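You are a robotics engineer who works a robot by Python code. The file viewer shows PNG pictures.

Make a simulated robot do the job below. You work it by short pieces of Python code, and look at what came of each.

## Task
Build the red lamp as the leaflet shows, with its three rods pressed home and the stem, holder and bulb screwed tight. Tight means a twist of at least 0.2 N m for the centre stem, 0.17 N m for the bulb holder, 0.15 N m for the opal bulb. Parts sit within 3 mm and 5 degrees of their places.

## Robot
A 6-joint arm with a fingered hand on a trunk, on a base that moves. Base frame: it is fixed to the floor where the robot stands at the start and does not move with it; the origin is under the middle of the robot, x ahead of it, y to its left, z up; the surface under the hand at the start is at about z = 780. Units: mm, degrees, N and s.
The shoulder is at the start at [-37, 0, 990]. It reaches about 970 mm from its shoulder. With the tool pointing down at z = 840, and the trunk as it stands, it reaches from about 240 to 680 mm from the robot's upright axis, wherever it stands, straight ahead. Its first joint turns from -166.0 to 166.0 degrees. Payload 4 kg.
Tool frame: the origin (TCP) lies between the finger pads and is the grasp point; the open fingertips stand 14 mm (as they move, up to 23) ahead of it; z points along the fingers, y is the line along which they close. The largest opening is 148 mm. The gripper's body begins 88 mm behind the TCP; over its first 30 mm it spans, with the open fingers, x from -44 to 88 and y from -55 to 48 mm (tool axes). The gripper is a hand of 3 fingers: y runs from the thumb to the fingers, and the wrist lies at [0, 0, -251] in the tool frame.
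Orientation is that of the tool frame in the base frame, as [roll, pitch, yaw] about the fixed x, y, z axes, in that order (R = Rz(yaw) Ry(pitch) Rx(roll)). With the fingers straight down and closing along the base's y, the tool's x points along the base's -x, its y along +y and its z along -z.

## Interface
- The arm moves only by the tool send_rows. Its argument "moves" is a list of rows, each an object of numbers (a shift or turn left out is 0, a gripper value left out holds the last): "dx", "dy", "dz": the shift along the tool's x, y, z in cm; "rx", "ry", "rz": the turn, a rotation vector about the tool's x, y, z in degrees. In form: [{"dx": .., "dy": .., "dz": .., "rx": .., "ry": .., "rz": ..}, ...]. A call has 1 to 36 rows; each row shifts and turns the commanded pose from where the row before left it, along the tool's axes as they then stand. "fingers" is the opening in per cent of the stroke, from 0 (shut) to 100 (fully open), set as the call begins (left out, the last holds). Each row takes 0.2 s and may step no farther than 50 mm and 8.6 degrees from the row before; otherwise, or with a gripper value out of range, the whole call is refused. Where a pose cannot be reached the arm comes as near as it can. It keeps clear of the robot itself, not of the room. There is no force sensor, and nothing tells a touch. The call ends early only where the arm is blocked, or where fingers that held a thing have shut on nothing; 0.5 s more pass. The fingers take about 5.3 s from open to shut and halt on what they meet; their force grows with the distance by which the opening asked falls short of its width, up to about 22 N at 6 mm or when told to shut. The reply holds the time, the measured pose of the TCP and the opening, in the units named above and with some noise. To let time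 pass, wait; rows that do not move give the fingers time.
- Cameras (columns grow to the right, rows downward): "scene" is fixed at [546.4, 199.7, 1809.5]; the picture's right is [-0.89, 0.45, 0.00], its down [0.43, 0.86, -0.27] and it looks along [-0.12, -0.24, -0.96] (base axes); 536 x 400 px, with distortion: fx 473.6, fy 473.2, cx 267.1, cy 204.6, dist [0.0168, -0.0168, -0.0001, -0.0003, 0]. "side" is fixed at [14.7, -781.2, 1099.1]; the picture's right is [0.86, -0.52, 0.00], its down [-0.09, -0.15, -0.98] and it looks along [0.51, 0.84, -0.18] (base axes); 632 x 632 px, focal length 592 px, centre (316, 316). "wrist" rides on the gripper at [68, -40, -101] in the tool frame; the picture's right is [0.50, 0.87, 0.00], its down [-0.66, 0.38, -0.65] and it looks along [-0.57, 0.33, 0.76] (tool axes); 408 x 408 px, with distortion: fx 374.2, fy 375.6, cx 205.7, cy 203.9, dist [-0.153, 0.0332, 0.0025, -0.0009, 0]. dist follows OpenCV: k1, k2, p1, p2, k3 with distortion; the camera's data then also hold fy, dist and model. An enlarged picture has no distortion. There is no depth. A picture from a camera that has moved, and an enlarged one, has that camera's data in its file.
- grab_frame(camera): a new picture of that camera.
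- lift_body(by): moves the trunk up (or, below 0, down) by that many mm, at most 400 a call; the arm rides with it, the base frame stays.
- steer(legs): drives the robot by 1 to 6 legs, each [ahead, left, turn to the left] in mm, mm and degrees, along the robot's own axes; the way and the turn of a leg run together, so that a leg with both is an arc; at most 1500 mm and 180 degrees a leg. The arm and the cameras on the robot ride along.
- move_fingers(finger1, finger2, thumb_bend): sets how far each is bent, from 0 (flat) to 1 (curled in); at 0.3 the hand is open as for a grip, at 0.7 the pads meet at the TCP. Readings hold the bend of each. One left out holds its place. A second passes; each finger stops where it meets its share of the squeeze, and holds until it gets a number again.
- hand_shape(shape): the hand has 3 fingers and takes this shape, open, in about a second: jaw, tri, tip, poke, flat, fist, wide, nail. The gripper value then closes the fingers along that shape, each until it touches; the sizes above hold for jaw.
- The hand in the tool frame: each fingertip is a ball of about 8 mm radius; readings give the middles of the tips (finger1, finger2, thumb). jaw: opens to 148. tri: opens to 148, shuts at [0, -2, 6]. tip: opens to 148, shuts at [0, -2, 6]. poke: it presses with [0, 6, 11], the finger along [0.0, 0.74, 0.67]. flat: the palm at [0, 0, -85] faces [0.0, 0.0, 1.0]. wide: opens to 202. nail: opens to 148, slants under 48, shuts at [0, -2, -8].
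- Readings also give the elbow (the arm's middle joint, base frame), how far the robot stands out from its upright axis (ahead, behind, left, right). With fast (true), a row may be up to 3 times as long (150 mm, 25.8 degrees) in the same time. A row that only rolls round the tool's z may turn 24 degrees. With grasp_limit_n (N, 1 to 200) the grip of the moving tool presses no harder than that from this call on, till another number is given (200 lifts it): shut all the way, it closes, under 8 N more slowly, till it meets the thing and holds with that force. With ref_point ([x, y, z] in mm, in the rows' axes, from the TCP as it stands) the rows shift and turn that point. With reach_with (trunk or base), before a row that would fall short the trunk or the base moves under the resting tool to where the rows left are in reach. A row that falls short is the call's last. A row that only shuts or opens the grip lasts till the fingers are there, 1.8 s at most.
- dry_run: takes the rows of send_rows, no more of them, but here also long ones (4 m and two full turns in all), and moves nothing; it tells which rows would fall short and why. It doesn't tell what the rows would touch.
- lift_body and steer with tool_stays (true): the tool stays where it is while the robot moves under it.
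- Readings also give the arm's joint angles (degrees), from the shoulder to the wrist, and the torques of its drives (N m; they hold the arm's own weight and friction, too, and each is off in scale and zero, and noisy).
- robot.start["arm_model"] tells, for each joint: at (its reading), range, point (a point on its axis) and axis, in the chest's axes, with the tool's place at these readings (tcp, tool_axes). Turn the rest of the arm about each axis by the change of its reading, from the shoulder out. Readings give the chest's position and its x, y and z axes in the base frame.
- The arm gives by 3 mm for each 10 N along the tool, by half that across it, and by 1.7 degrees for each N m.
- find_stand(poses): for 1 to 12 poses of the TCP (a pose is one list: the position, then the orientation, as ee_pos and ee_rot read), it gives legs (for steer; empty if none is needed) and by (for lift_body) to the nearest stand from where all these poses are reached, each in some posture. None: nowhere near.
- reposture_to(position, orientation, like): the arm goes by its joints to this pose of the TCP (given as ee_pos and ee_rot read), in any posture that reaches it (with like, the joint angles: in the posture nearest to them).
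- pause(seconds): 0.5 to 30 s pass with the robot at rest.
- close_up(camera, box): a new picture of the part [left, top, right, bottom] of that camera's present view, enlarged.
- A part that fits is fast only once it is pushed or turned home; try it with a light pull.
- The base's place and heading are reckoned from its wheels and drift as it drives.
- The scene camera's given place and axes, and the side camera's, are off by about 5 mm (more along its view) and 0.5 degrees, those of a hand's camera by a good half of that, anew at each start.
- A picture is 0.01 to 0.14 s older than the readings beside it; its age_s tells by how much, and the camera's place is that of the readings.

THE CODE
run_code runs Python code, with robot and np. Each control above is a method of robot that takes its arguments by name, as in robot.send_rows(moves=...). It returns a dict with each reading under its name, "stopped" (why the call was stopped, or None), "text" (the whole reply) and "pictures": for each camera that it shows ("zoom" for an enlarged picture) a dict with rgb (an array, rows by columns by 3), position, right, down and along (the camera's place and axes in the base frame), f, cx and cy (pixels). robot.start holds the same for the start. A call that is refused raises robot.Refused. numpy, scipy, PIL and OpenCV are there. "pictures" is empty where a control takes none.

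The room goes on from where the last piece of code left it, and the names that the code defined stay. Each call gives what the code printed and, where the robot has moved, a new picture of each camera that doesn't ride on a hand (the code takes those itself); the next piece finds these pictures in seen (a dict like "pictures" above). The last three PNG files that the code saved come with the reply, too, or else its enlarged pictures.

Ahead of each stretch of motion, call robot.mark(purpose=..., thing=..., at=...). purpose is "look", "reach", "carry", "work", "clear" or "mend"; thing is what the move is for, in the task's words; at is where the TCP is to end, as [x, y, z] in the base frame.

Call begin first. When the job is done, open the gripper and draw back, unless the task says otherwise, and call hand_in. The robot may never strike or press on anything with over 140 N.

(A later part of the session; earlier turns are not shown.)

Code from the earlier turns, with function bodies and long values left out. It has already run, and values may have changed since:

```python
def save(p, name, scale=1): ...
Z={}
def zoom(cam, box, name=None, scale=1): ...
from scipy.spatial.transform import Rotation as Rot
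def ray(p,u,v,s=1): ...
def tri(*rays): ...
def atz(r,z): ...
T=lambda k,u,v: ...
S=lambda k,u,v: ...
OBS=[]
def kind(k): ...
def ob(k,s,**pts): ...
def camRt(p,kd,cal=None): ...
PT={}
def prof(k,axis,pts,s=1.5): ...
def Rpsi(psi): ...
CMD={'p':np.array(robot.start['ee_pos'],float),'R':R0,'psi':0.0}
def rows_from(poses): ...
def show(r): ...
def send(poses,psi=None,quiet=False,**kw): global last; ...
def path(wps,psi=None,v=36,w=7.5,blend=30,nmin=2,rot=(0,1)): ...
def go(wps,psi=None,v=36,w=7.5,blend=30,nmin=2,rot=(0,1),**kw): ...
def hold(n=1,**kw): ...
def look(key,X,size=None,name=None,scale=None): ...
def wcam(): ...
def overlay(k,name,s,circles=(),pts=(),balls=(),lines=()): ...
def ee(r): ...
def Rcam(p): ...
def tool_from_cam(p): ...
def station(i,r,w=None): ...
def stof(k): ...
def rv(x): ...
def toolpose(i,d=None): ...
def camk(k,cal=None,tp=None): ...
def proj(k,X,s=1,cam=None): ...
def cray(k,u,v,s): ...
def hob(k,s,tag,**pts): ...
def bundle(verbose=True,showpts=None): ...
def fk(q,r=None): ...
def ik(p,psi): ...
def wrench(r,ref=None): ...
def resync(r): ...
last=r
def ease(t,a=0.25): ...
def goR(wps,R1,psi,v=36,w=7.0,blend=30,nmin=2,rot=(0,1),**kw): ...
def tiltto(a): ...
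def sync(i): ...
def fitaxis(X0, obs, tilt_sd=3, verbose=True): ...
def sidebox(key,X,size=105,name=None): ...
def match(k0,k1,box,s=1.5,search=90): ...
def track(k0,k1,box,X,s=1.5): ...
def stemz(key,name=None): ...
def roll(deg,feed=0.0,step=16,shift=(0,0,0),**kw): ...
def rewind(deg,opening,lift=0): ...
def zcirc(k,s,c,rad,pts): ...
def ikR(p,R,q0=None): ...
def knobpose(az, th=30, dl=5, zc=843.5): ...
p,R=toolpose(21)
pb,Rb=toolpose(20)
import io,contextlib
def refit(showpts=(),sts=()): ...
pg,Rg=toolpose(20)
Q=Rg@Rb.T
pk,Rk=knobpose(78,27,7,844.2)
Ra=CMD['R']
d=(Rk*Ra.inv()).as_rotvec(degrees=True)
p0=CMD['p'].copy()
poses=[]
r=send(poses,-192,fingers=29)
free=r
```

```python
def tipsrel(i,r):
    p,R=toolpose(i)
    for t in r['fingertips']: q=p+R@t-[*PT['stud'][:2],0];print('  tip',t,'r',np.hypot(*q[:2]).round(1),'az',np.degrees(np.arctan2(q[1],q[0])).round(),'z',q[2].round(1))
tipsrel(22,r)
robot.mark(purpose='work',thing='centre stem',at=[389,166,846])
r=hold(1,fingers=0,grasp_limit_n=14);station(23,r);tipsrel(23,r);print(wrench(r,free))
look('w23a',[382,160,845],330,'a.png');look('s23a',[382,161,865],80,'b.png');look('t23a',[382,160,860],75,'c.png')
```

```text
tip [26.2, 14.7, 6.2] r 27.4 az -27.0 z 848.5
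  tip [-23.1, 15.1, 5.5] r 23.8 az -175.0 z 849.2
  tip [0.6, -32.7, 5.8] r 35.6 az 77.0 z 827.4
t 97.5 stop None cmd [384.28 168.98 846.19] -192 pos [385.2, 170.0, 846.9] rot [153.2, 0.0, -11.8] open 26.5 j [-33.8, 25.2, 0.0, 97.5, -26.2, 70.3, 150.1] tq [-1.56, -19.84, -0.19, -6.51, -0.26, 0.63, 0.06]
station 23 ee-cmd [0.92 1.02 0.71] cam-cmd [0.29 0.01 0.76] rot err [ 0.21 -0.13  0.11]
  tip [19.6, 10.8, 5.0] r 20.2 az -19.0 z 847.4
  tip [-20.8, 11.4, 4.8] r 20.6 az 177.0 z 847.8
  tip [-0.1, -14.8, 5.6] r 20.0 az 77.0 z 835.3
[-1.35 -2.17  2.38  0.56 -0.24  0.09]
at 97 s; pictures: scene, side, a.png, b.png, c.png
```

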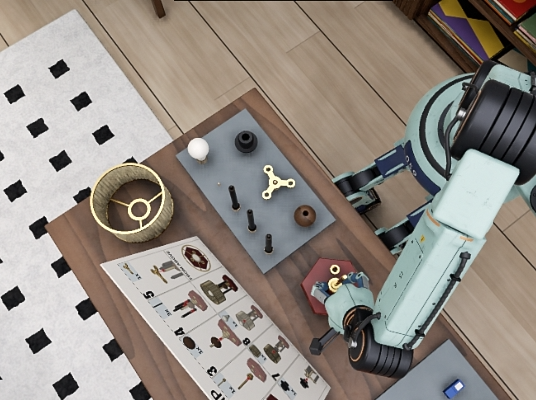

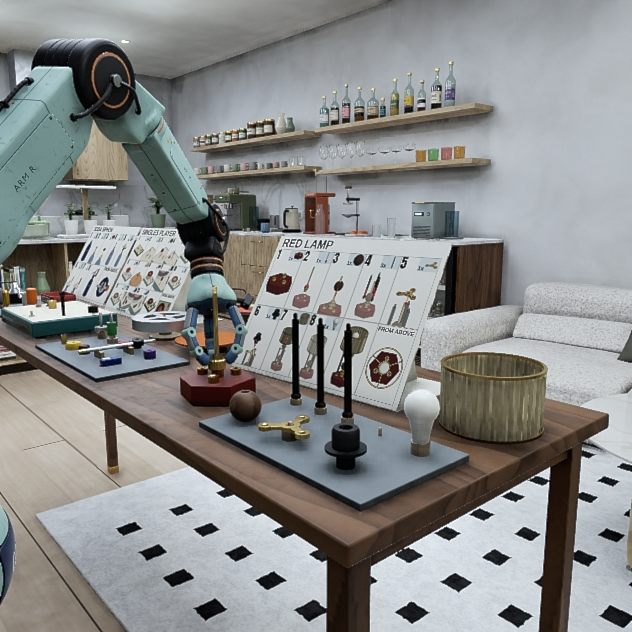

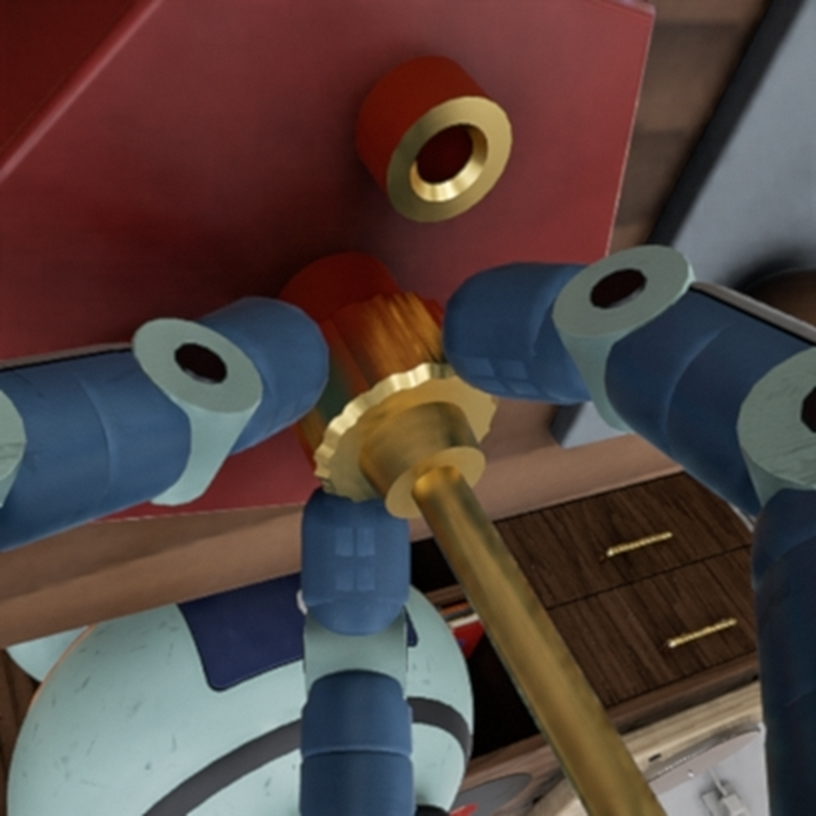

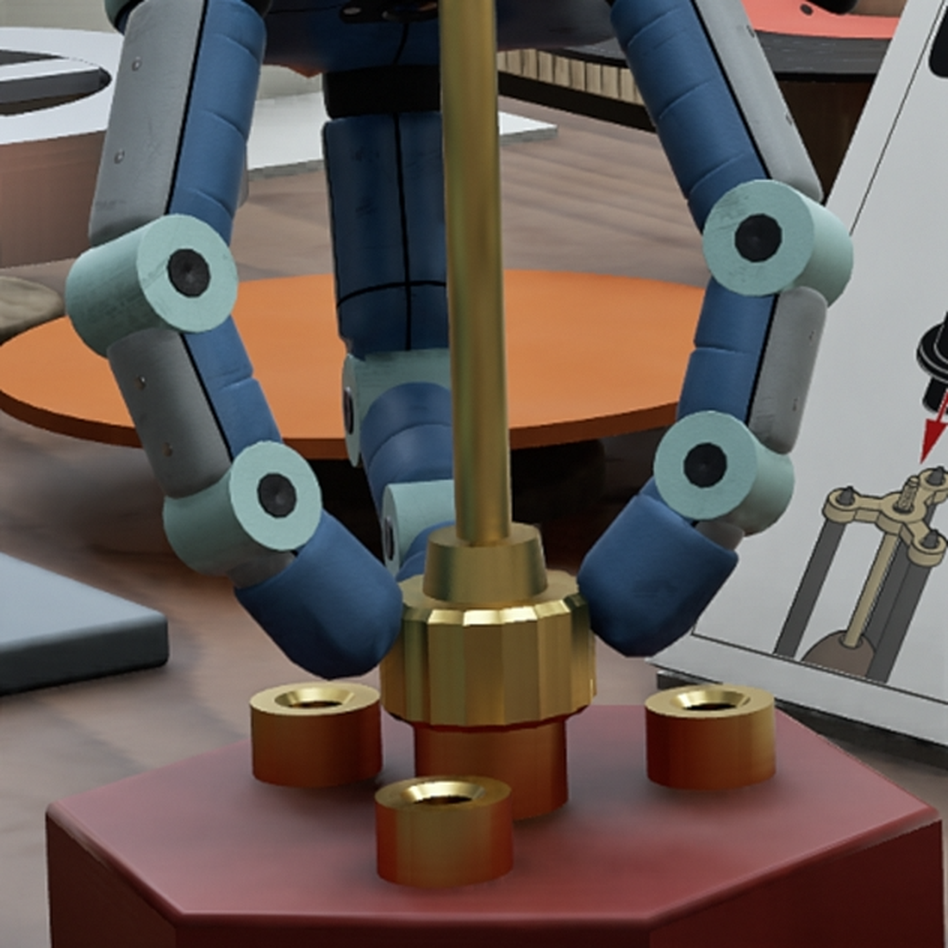

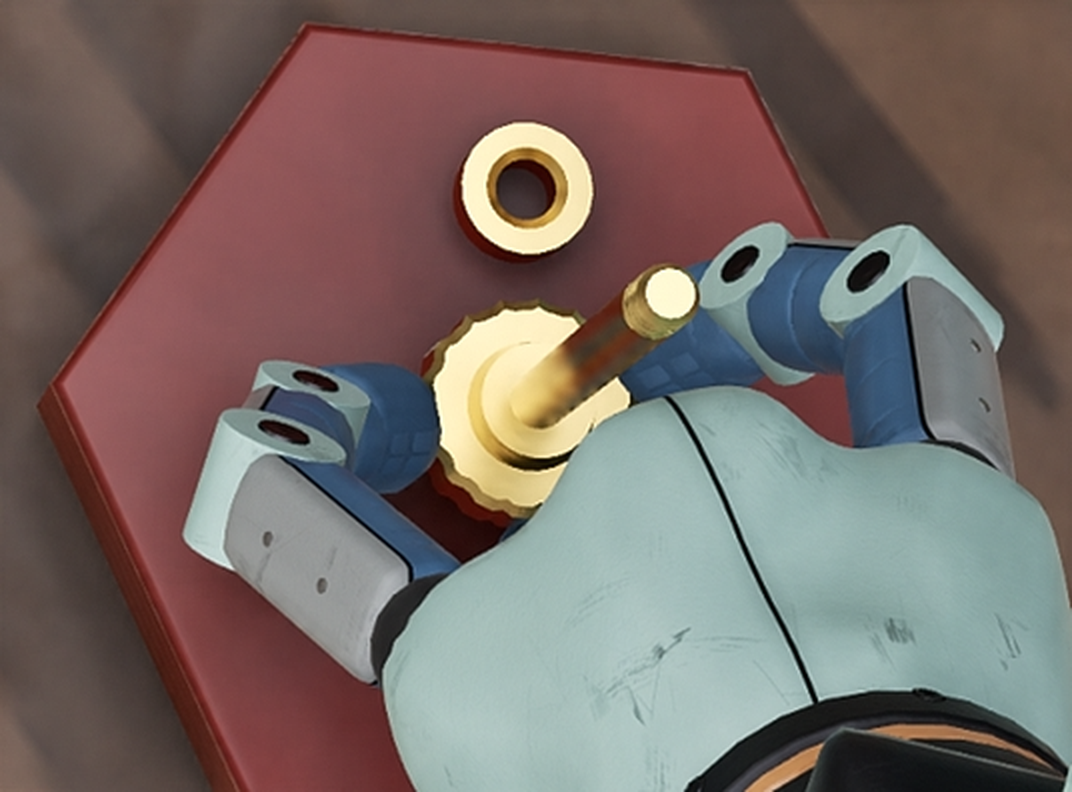

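```python
from scipy.ndimage import map_coordinates
def ring(k,c,rad,az):
    a=np.radians(az);P=proj(k,np.array(c)+rad*np.stack([np.cos(a),np.sin(a),0*a],1));g=Z[k]['rgb'][...,1].astype(float)
    return map_coordinates(g,[P[:,1],P[:,0]],order=1)
KC=np.array([382.5,160.45,848.8])
def knurl(k,N=18,az=np.arange(228,308,0.5)):
    v=sum(ring(k,KC,rr,az) for rr in (13.8,14.1,14.4,14.7));v=v-np.polyval(np.polyfit(az-az.mean(),v,2),az-az.mean());c=(v*np.hanning(len(az))*np.exp(1j*N*np.radians(az))).mean()
    return round(float(np.degrees(np.angle(c))/N),2),round(float(abs(c)),1)
print([(N,knurl('t21a',N,np.arange(225,490,0.5))[1]) for N in range(14,23)])
print([knurl(k) for k in ('t20a','t21a','t22a','t23a')])
def orbit(deg,step=4,dz=0,**kw):
    n=max(2,int(np.ceil(abs(deg)/step)));c=np.array([*PT['stud'][:2],0]);poses=[]
    for i in range(1,n+1):
        Q=Rot.from_euler('z',-deg*i/n,degrees=True);poses.append((c+Q.apply(CMD['p']-c)+[0,0,dz*i/n],Q*CMD['R']))
    return send(poses,CMD['psi']-deg,**kw)
r=orbit(15);station(24,r);tipsrel(24,r);print(wrench(r,free))
look('t24a',[382,160,860],75,'c.png');print(knurl('t24a'));look('s24a',[382,161,865],80,'b.png')
```

```text
[(14, 14.4), (15, 17.9), (16, 15.0), (17, 11.2), (18, 22.5), (19, 22.6), (20, 15.0), (21, 10.3), (22, 7.4)]
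[(-2.42, 24.3), (-2.5, 24.2), (-2.35, 26.3), (-2.37, 25.9)]
t 98.6 stop None cmd [386.47 168.21 846.19] -207 pos [385.9, 169.4, 846.9] rot [153.0, 0.0, -26.5] open 25.8 j [-31.2, 27.5, 0.0, 92.7, -20.4, 74.8, 158.1] tq [-1.06, -20.22, -0.25, -6.53, -0.16, 0.36, 0.13]
station 24 ee-cmd [-0.57  1.19  0.71] cam-cmd [-0.02  1.02  0.03] rot err [-0.04  0.06  0.42]
  tip [20.9, 8.8, 5.9] r 20.3 az -29.0 z 845.2
  tip [-21.0, 12.8, 4.1] r 21.9 az 163.0 z 848.6
  tip [-0.1, -13.6, 5.4] r 19.4 az 66.0 z 835.5
[-2.15 -3.59  2.21  1.08 -0.62 -0.01]
(-7.29, 27.3)
at 99 s; pictures: scene, side, c.png, b.png
```

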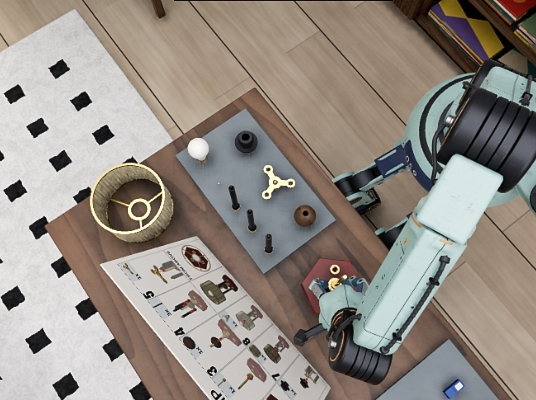

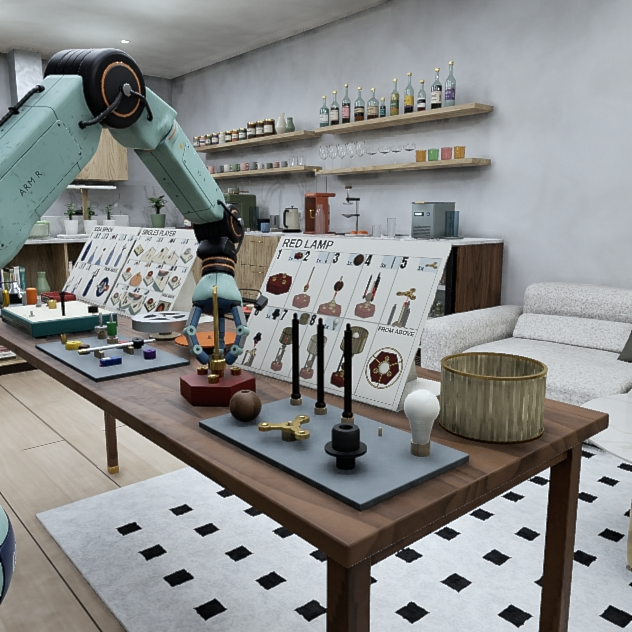

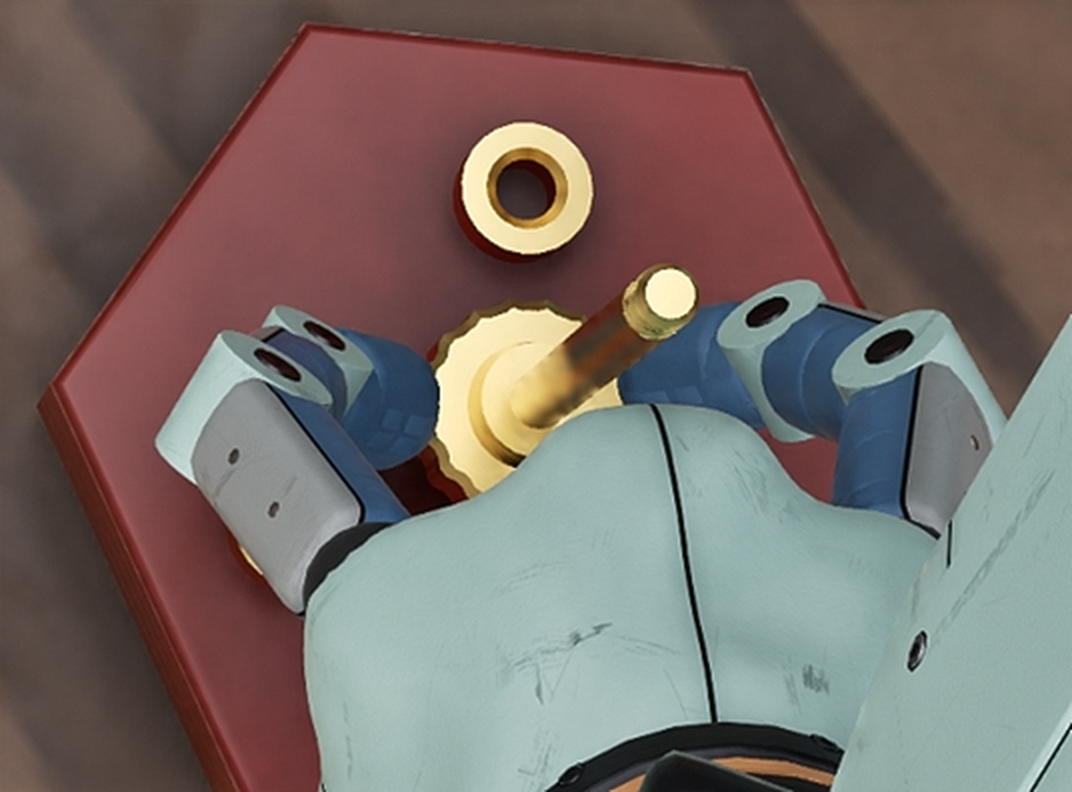

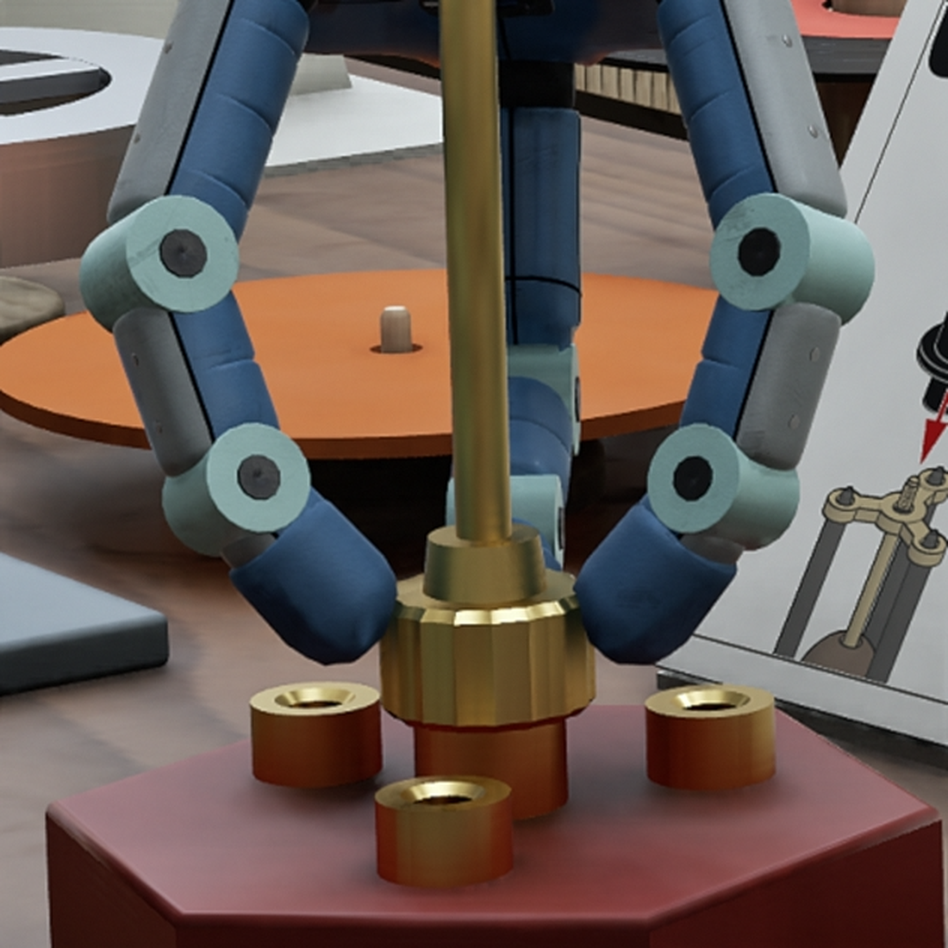

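```python
r=orbit(12,step=2.5,fingers=0,grasp_limit_n=22);station(25,r);tipsrel(25,r);print(wrench(r,free))
look('t25a',[382,160,860],75);print(knurl('t25a'))
r=orbit(10,step=2.5);station(26,r);tipsrel(26,r);print(wrench(r,free))
look('t26a',[382,160,860],75,'c.png');print(knurl('t26a'));look('s26a',[382,161,865],80,'b.png');look('w26a',[382,160,845],330,'a.png')
```

```text
t 100.0 stop None cmd [388.02 167.2  846.19] -219 pos [388.9, 169.4, 846.6] rot [153.3, 0.4, -38.4] open 26.0 j [-28.5, 28.8, 0.0, 89.6, -15.3, 77.3, 164.4] tq [-0.11, -19.98, -0.15, -5.57, -0.37, 0.98, 0.2]
station 25 ee-cmd [0.88 2.2  0.41] cam-cmd [ 0.72 -0.53  1.42] rot err [0.42 0.15 0.44]
  tip [20.4, 8.2, 5.3] r 20.8 az -39.0 z 846.1
  tip [-20.2, 11.6, 5.1] r 20.0 az 150.0 z 848.1
  tip [-0.2, -13.3, 4.6] r 19.5 az 51.0 z 837.2
[-3.91 -5.97  2.24  1.02 -0.72 -0.17]
(5.54, 24.0)
t 101.3 stop None cmd [389.13 166.13 846.19] -229 pos [395.1, 166.7, 847.2] rot [153.2, 0.0, -48.4] open 21.2 j [-26.4, 29.9, 0.0, 87.1, -11.9, 79.1, 170.5] tq [-3.2, -19.92, -0.5, -1.65, 1.64, 3.65, 0.15]
station 26 ee-cmd [5.97 0.57 1.01] cam-cmd [ 5.46  0.24 -0.74] rot err [ 0.1  -0.28  0.55]
  tip [15.8, 8.9, 3.3] r 19.7 az -37.0 z 847.2
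  tip [-9.7, -6.8, -2.4] r 21.4 az 58.0 z 845.1
  tip [1.3, -8.9, 3.1] r 20.5 az 28.0 z 839.3
[-17.93  -4.45   5.89   1.09  -0.96  -0.15]
(3.52, 22.0)
at 101 s; pictures: scene, side, c.png, b.png, a.png
```

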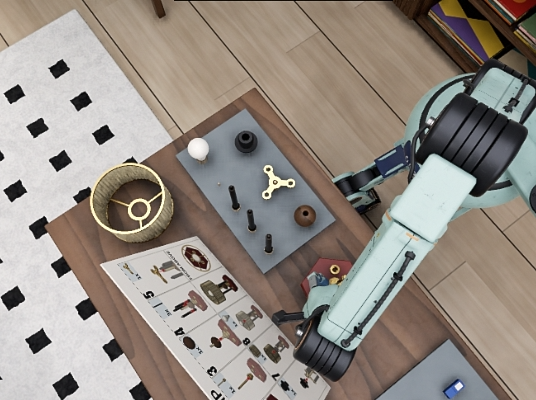

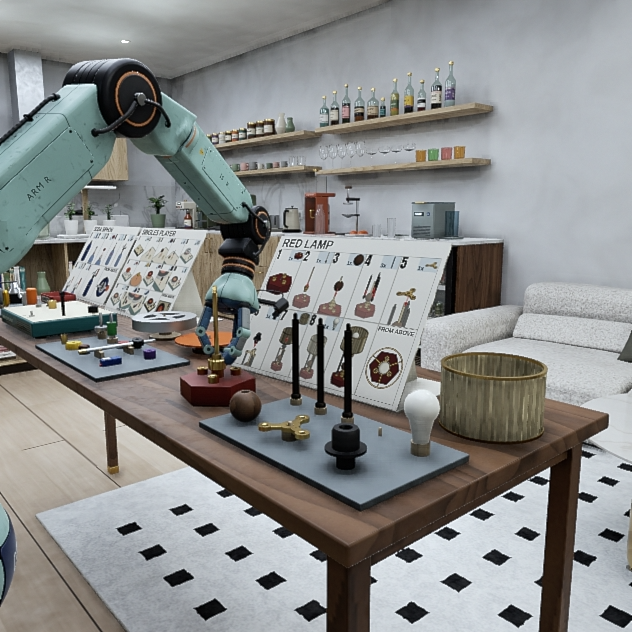

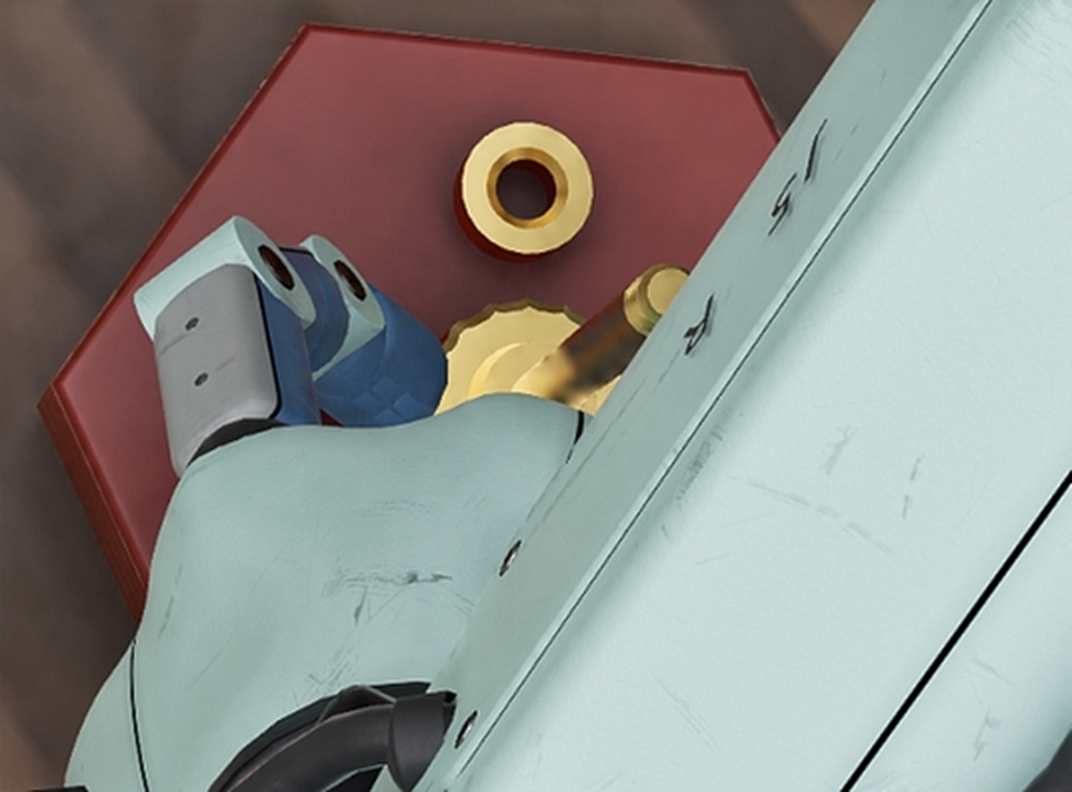

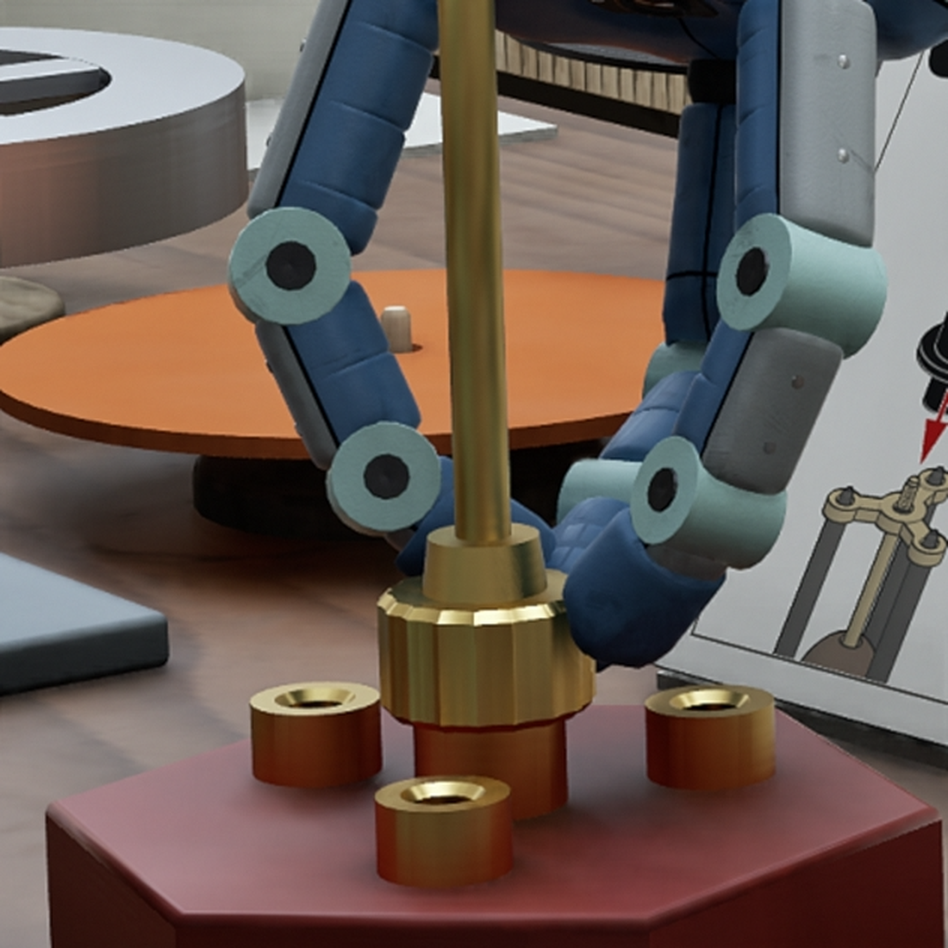

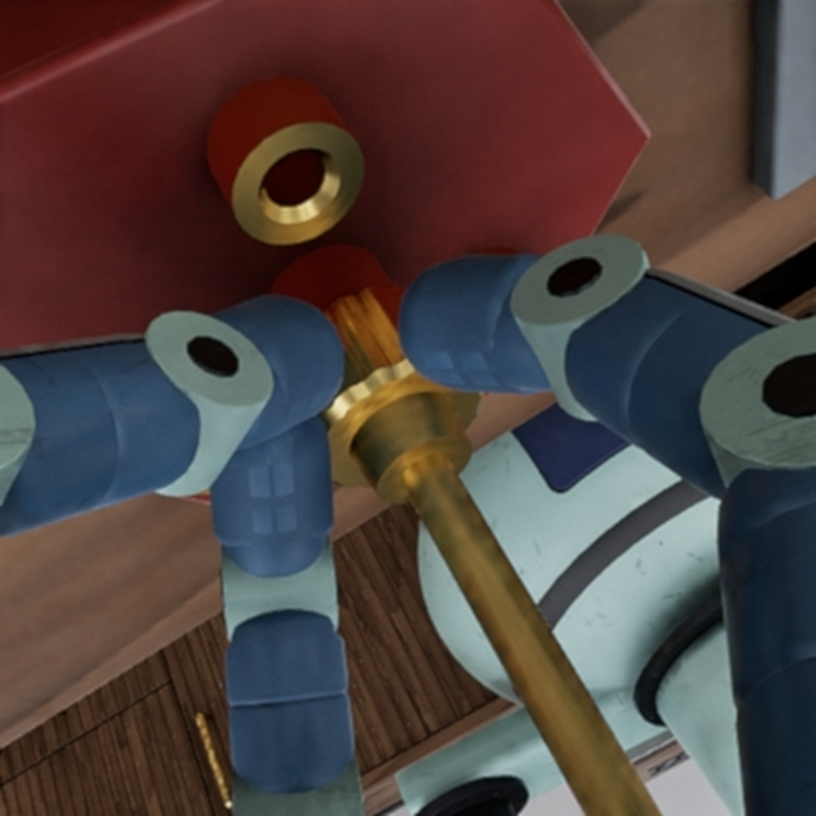

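```python
robot.mark(purpose='work',thing='centre stem',at=[384,166,846])
def toknob(az0,az1,s0,s1,n=10,wait=3,**kw):
    poses=[(CMD['p'],CMD['R'])]*wait
    for t in np.arange(1,n+1)/n:
        e=float(ease(t));poses.append(knobpose(az0+(az1-az0)*e,*(np.array(s0)+(np.array(s1)-np.array(s0))*e)))
    return send(poses,az1-270,**kw)
r=toknob(41,78,(27,7,844.2),(29.5,2.5,843.0),n=8,wait=4,fingers=28);free=r;station(27,r);tipsrel(27,r)
look('t27a',[382,160,860],75);print(knurl('t27a'))
r=hold(1,fingers=0,grasp_limit_n=16);station(28,r);tipsrel(28,r);print(wrench(r,free))
look('t28a',[382,160,860],75,'c.png');print(knurl('t28a'));look('s28a',[382,161,865],80,'b.png');look('w28a',[382,160,845],330,'a.png')
```

```text
t 105.1 stop None cmd [383.49 165.23 846.82] -192 pos [384.6, 165.1, 848.4] rot [150.4, 0.0, -11.6] open 42.3 j [-34.1, 26.2, 0.0, 96.6, -27.6, 72.7, 150.8] tq [-1.24, -20.27, -0.03, -6.82, -0.18, 0.32, -0.02]
station 27 ee-cmd [ 1.11 -0.13  1.58] cam-cmd [ 0.7  -1.77  0.9 ] rot err [-0.14  0.09  0.21]
  tip [25.4, 14.8, 5.7] r 28.9 az -36.0 z 850.3
  tip [-25.3, 15.1, 6.8] r 27.2 az -165.0 z 849.5
  tip [-0.9, -29.1, 5.8] r 26.5 az 78.0 z 828.5
(3.56, 31.0)
t 106.6 stop None cmd [383.49 165.23 846.82] -192 pos [384.6, 165.0, 848.4] rot [150.5, 0.0, -11.8] open 30.1 j [-34.0, 26.1, 0.0, 96.6, -27.5, 72.7, 150.8] tq [-1.4, -20.16, -0.61, -6.2, -0.33, 0.2, -0.02]
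station 28 ee-cmd [ 1.11 -0.23  1.58] cam-cmd [ 0.76 -1.25 -0.24] rot err [0.1  0.04 0.05]
  tip [18.7, 9.6, 4.9] r 20.8 az -30.0 z 847.6
  tip [-20.3, 10.7, 6.1] r 20.8 az -169.0 z 847.2
  tip [0.2, -21.2, 5.4] r 20.2 az 75.0 z 832.1
[-2.24 -1.21 -0.8   0.16 -0.64  0.34]
(3.58, 30.5)
at 107 s; pictures: scene, side, c.png, b.png, a.png
```

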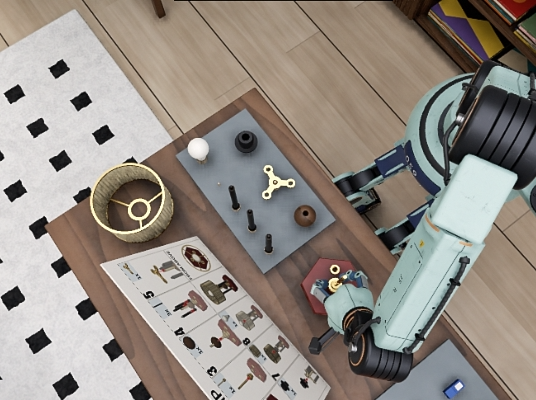

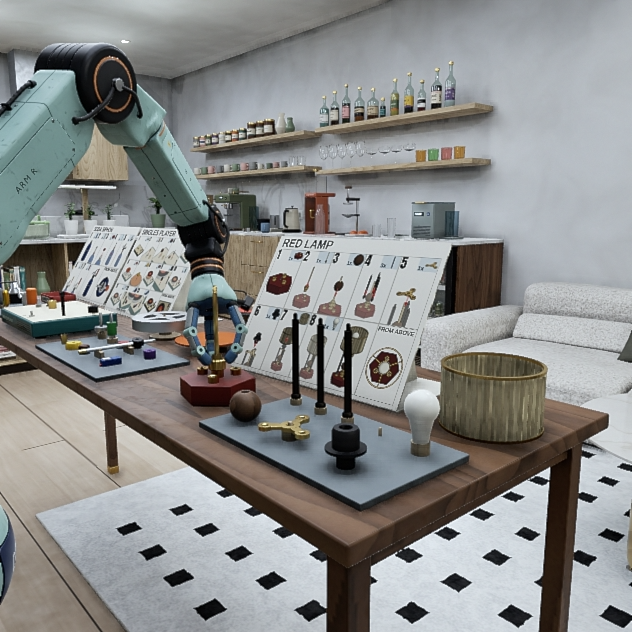

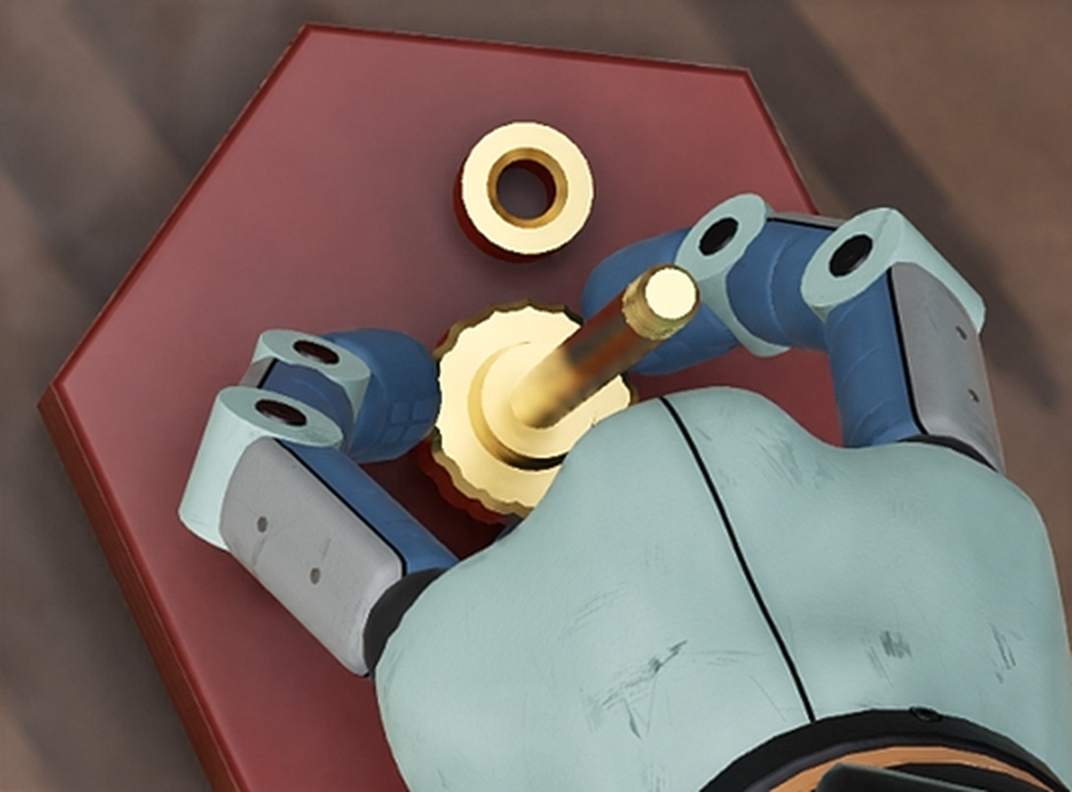

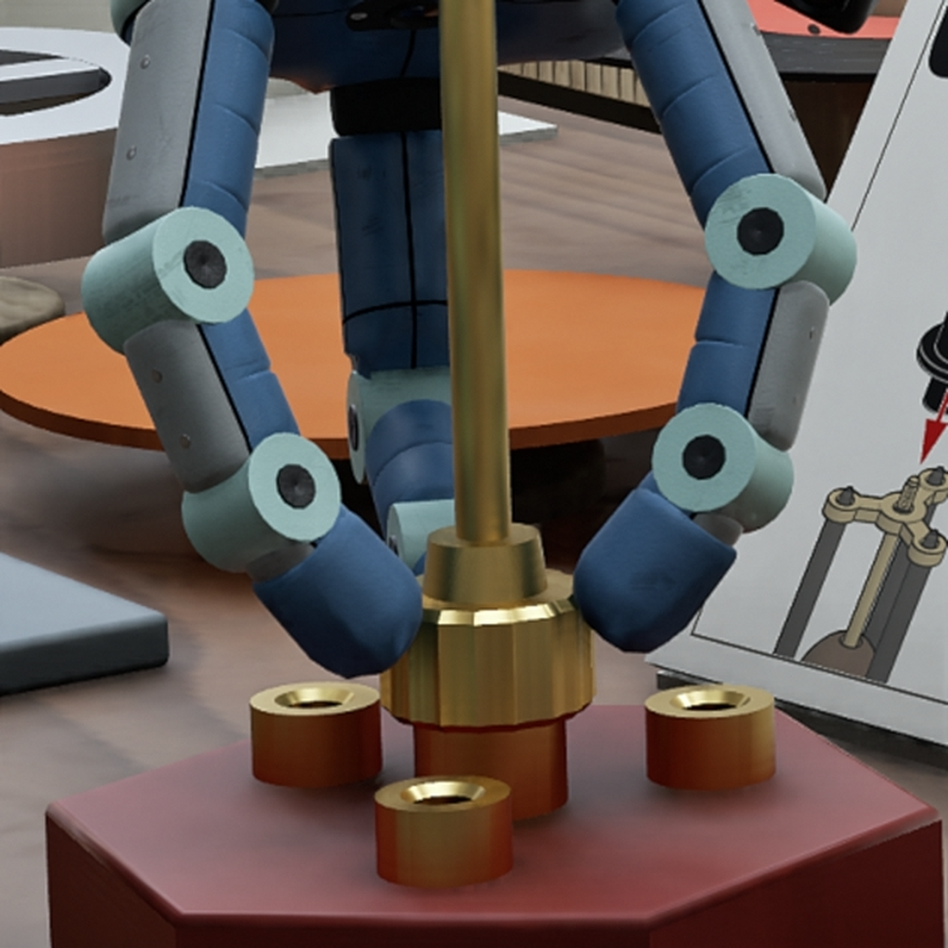

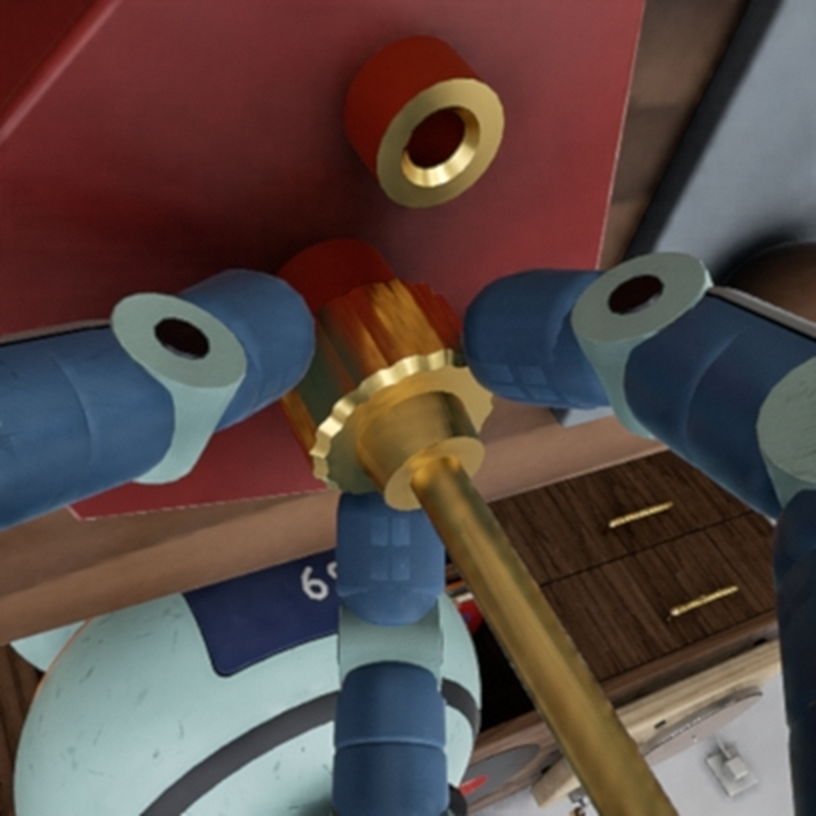

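```python
def tq7(n=2):
    T=[last['joint torques']]+[robot.pause(seconds=0.5)['joint torques'] for i in range(n)];T=np.array(T);print('  tq mean',T.mean(0),'j7',T[:,6]);return T.mean(0)
for i in (29,30,31):
    r=orbit(12,step=3,quiet=True);station(i,r);tipsrel(i,r);print(r['joint torques'],wrench(r,free))
    look(f't{i}a',[382,160,860],75,'c.png');print(knurl(f't{i}a'))
    tp=np.array(r['fingertips']);
    if np.hypot(tp[:,0],tp[:,1]).min()<15: break
tq7(3)
look('s31a',[382,161,865],80,'b.png')
```

```text
station 29 ee-cmd [1.01 1.29 1.88] cam-cmd [1.08 0.1  0.26] rot err [-0.03  0.31  0.31]
  tip [18.6, 8.6, 5.3] r 19.8 az -36.0 z 847.2
  tip [-16.8, 13.6, 5.2] r 18.1 az -176.0 z 849.9
  tip [0.2, -19.0, 4.0] r 20.5 az 64.0 z 834.8
[-2.74, -19.26, -0.16, -7.32, 0.23, -0.24, 0.07] [ 1.25  4.39 -1.99 -0.53  0.18 -0.07]
(3.51, 29.3)
station 30 ee-cmd [3.3  1.42 4.08] cam-cmd [2.38 0.83 3.74] rot err [0.33 0.22 0.36]
  tip [13.5, 9.9, 4.7] r 15.5 az -49.0 z 851.3
  tip [-16.0, 12.4, 5.5] r 15.6 az 167.0 z 852.1
  tip [-0.2, -19.3, 4.9] r 21.9 az 51.0 z 836.9
[-3.21, -15.83, -0.13, -4.21, 1.07, -0.65, 0.21] [-5.34  3.04 -9.52 -0.18 -0.69  0.11]
(2.62, 13.7)
station 31 ee-cmd [3.42 0.42 5.48] cam-cmd [ 2.81 -0.83  4.1 ] rot err [-0.12  0.36  0.65]
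  tip [13.9, 8.8, 4.0] r 16.5 az -57.0 z 852.3
  tip [-16.0, 12.4, 5.5] r 15.1 az 158.0 z 852.8
  tip [0.5, -18.1, 3.8] r 21.0 az 35.0 z 839.1
[-1.79, -14.53, -0.11, -4.49, 0.84, -1.73, 0.35] [ -2.54   1.78 -13.57   0.21  -0.68  -0.25]
(1.76, 11.1)
  tq mean [ -1.44 -15.2   -0.21  -4.57   0.56  -1.42   0.19] j7 [0.35 0.18 0.13 0.11]
at 112 s; pictures: scene, side, c.png, b.png
```

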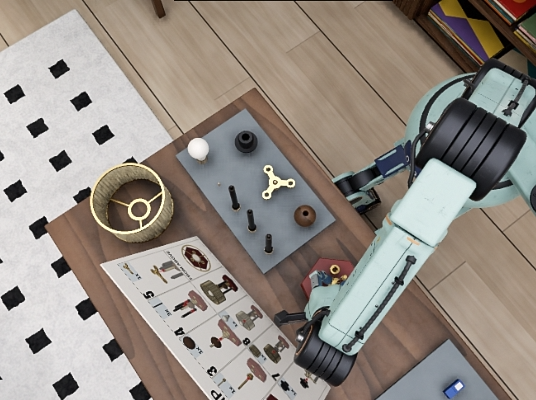

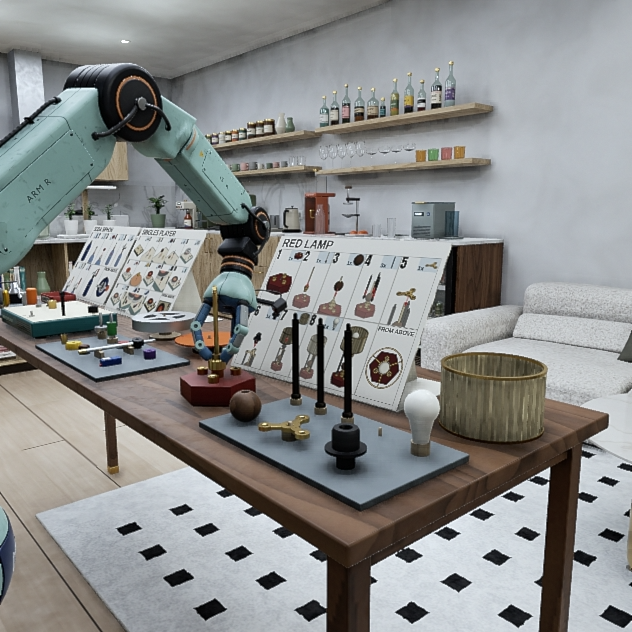

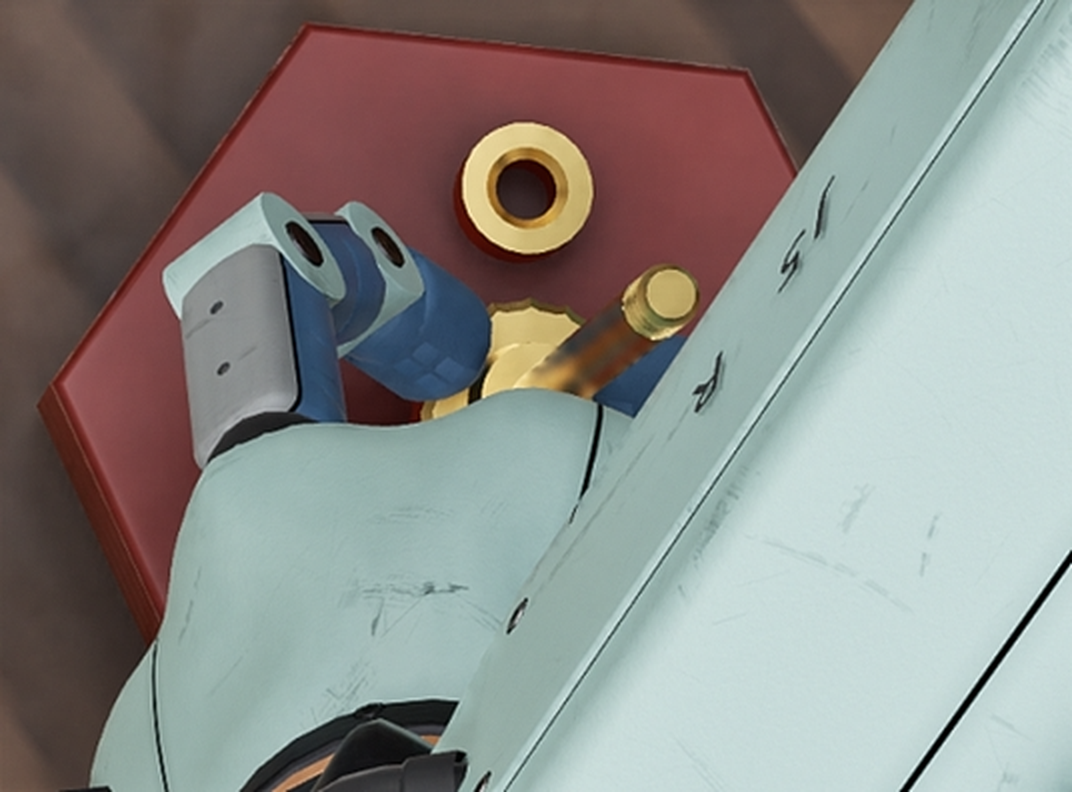

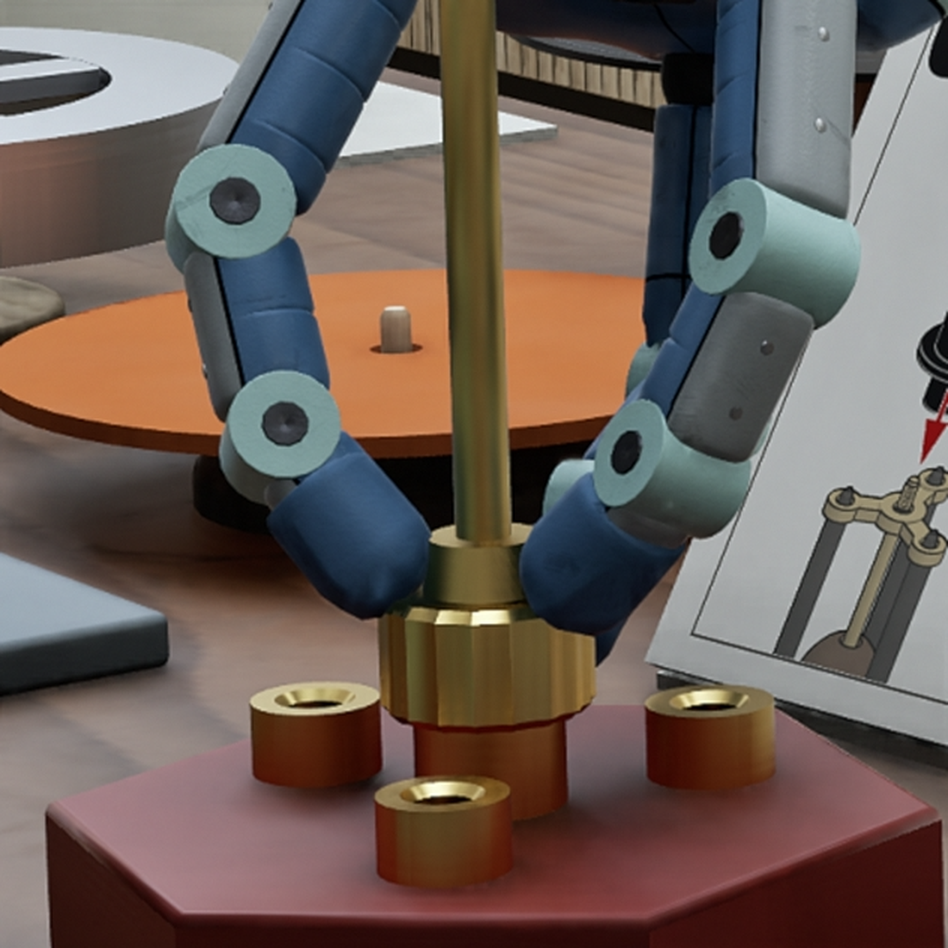

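```python
r=toknob(42,77,(29.5,2.5,843.0),(28.3,4.5,840.3),n=8,wait=4,fingers=27);free=r;station(32,r);tipsrel(32,r)
look('t32a',[382,160,860],75);print(knurl('t32a'))
r=hold(1,fingers=0,grasp_limit_n=200);station(33,r);tipsrel(33,r);print(wrench(r,free))
look('t33a',[382,160,860],75,'c.png');print(knurl('t33a'));look('s33a',[382,161,865],80,'b.png');look('w33a',[382,160,845],330,'a.png')
```

```text
t 115.2 stop None cmd [383.95 166.85 843.27] -193 pos [385.5, 167.4, 843.5] rot [151.6, 0.3, -12.8] open 38.7 j [-33.6, 26.6, 0.0, 96.0, -26.4, 72.1, 150.8] tq [-1.79, -19.21, -0.13, -6.01, -0.22, 0.37, 0.08]
station 32 ee-cmd [1.55 0.55 0.23] cam-cmd [ 2.42  0.9  -0.25] rot err [-0.09  0.37  0.14]
  tip [24.3, 14.6, 6.8] r 27.4 az -30.0 z 844.0
  tip [-24.8, 13.3, 6.0] r 23.8 az -177.0 z 844.4
  tip [0.3, -28.2, 6.0] r 29.9 az 73.0 z 824.5
(2.51, 30.8)
t 116.5 stop None cmd [383.95 166.85 843.27] -193 pos [386.9, 168.0, 844.0] rot [151.6, 0.3, -12.9] open 25.2 j [-33.6, 26.5, 0.0, 96.2, -26.4, 71.9, 151.0] tq [-1.96, -20.39, -0.35, -6.32, -0.07, 0.71, 0.07]
station 33 ee-cmd [2.95 1.15 0.73] cam-cmd [2.06 0.6  0.44] rot err [-0.15  0.25 -0.04]
  tip [17.6, 10.2, 5.3] r 20.0 az -23.0 z 844.0
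  tip [-22.0, 12.1, 5.5] r 20.5 az -178.0 z 844.8
  tip [0.4, -17.7, 4.6] r 21.5 az 70.0 z 831.3
[-0.72 -0.06  2.8   0.19  0.08 -0.05]
(2.58, 30.4)
at 117 s; pictures: scene, side, c.png, b.png, a.png
```

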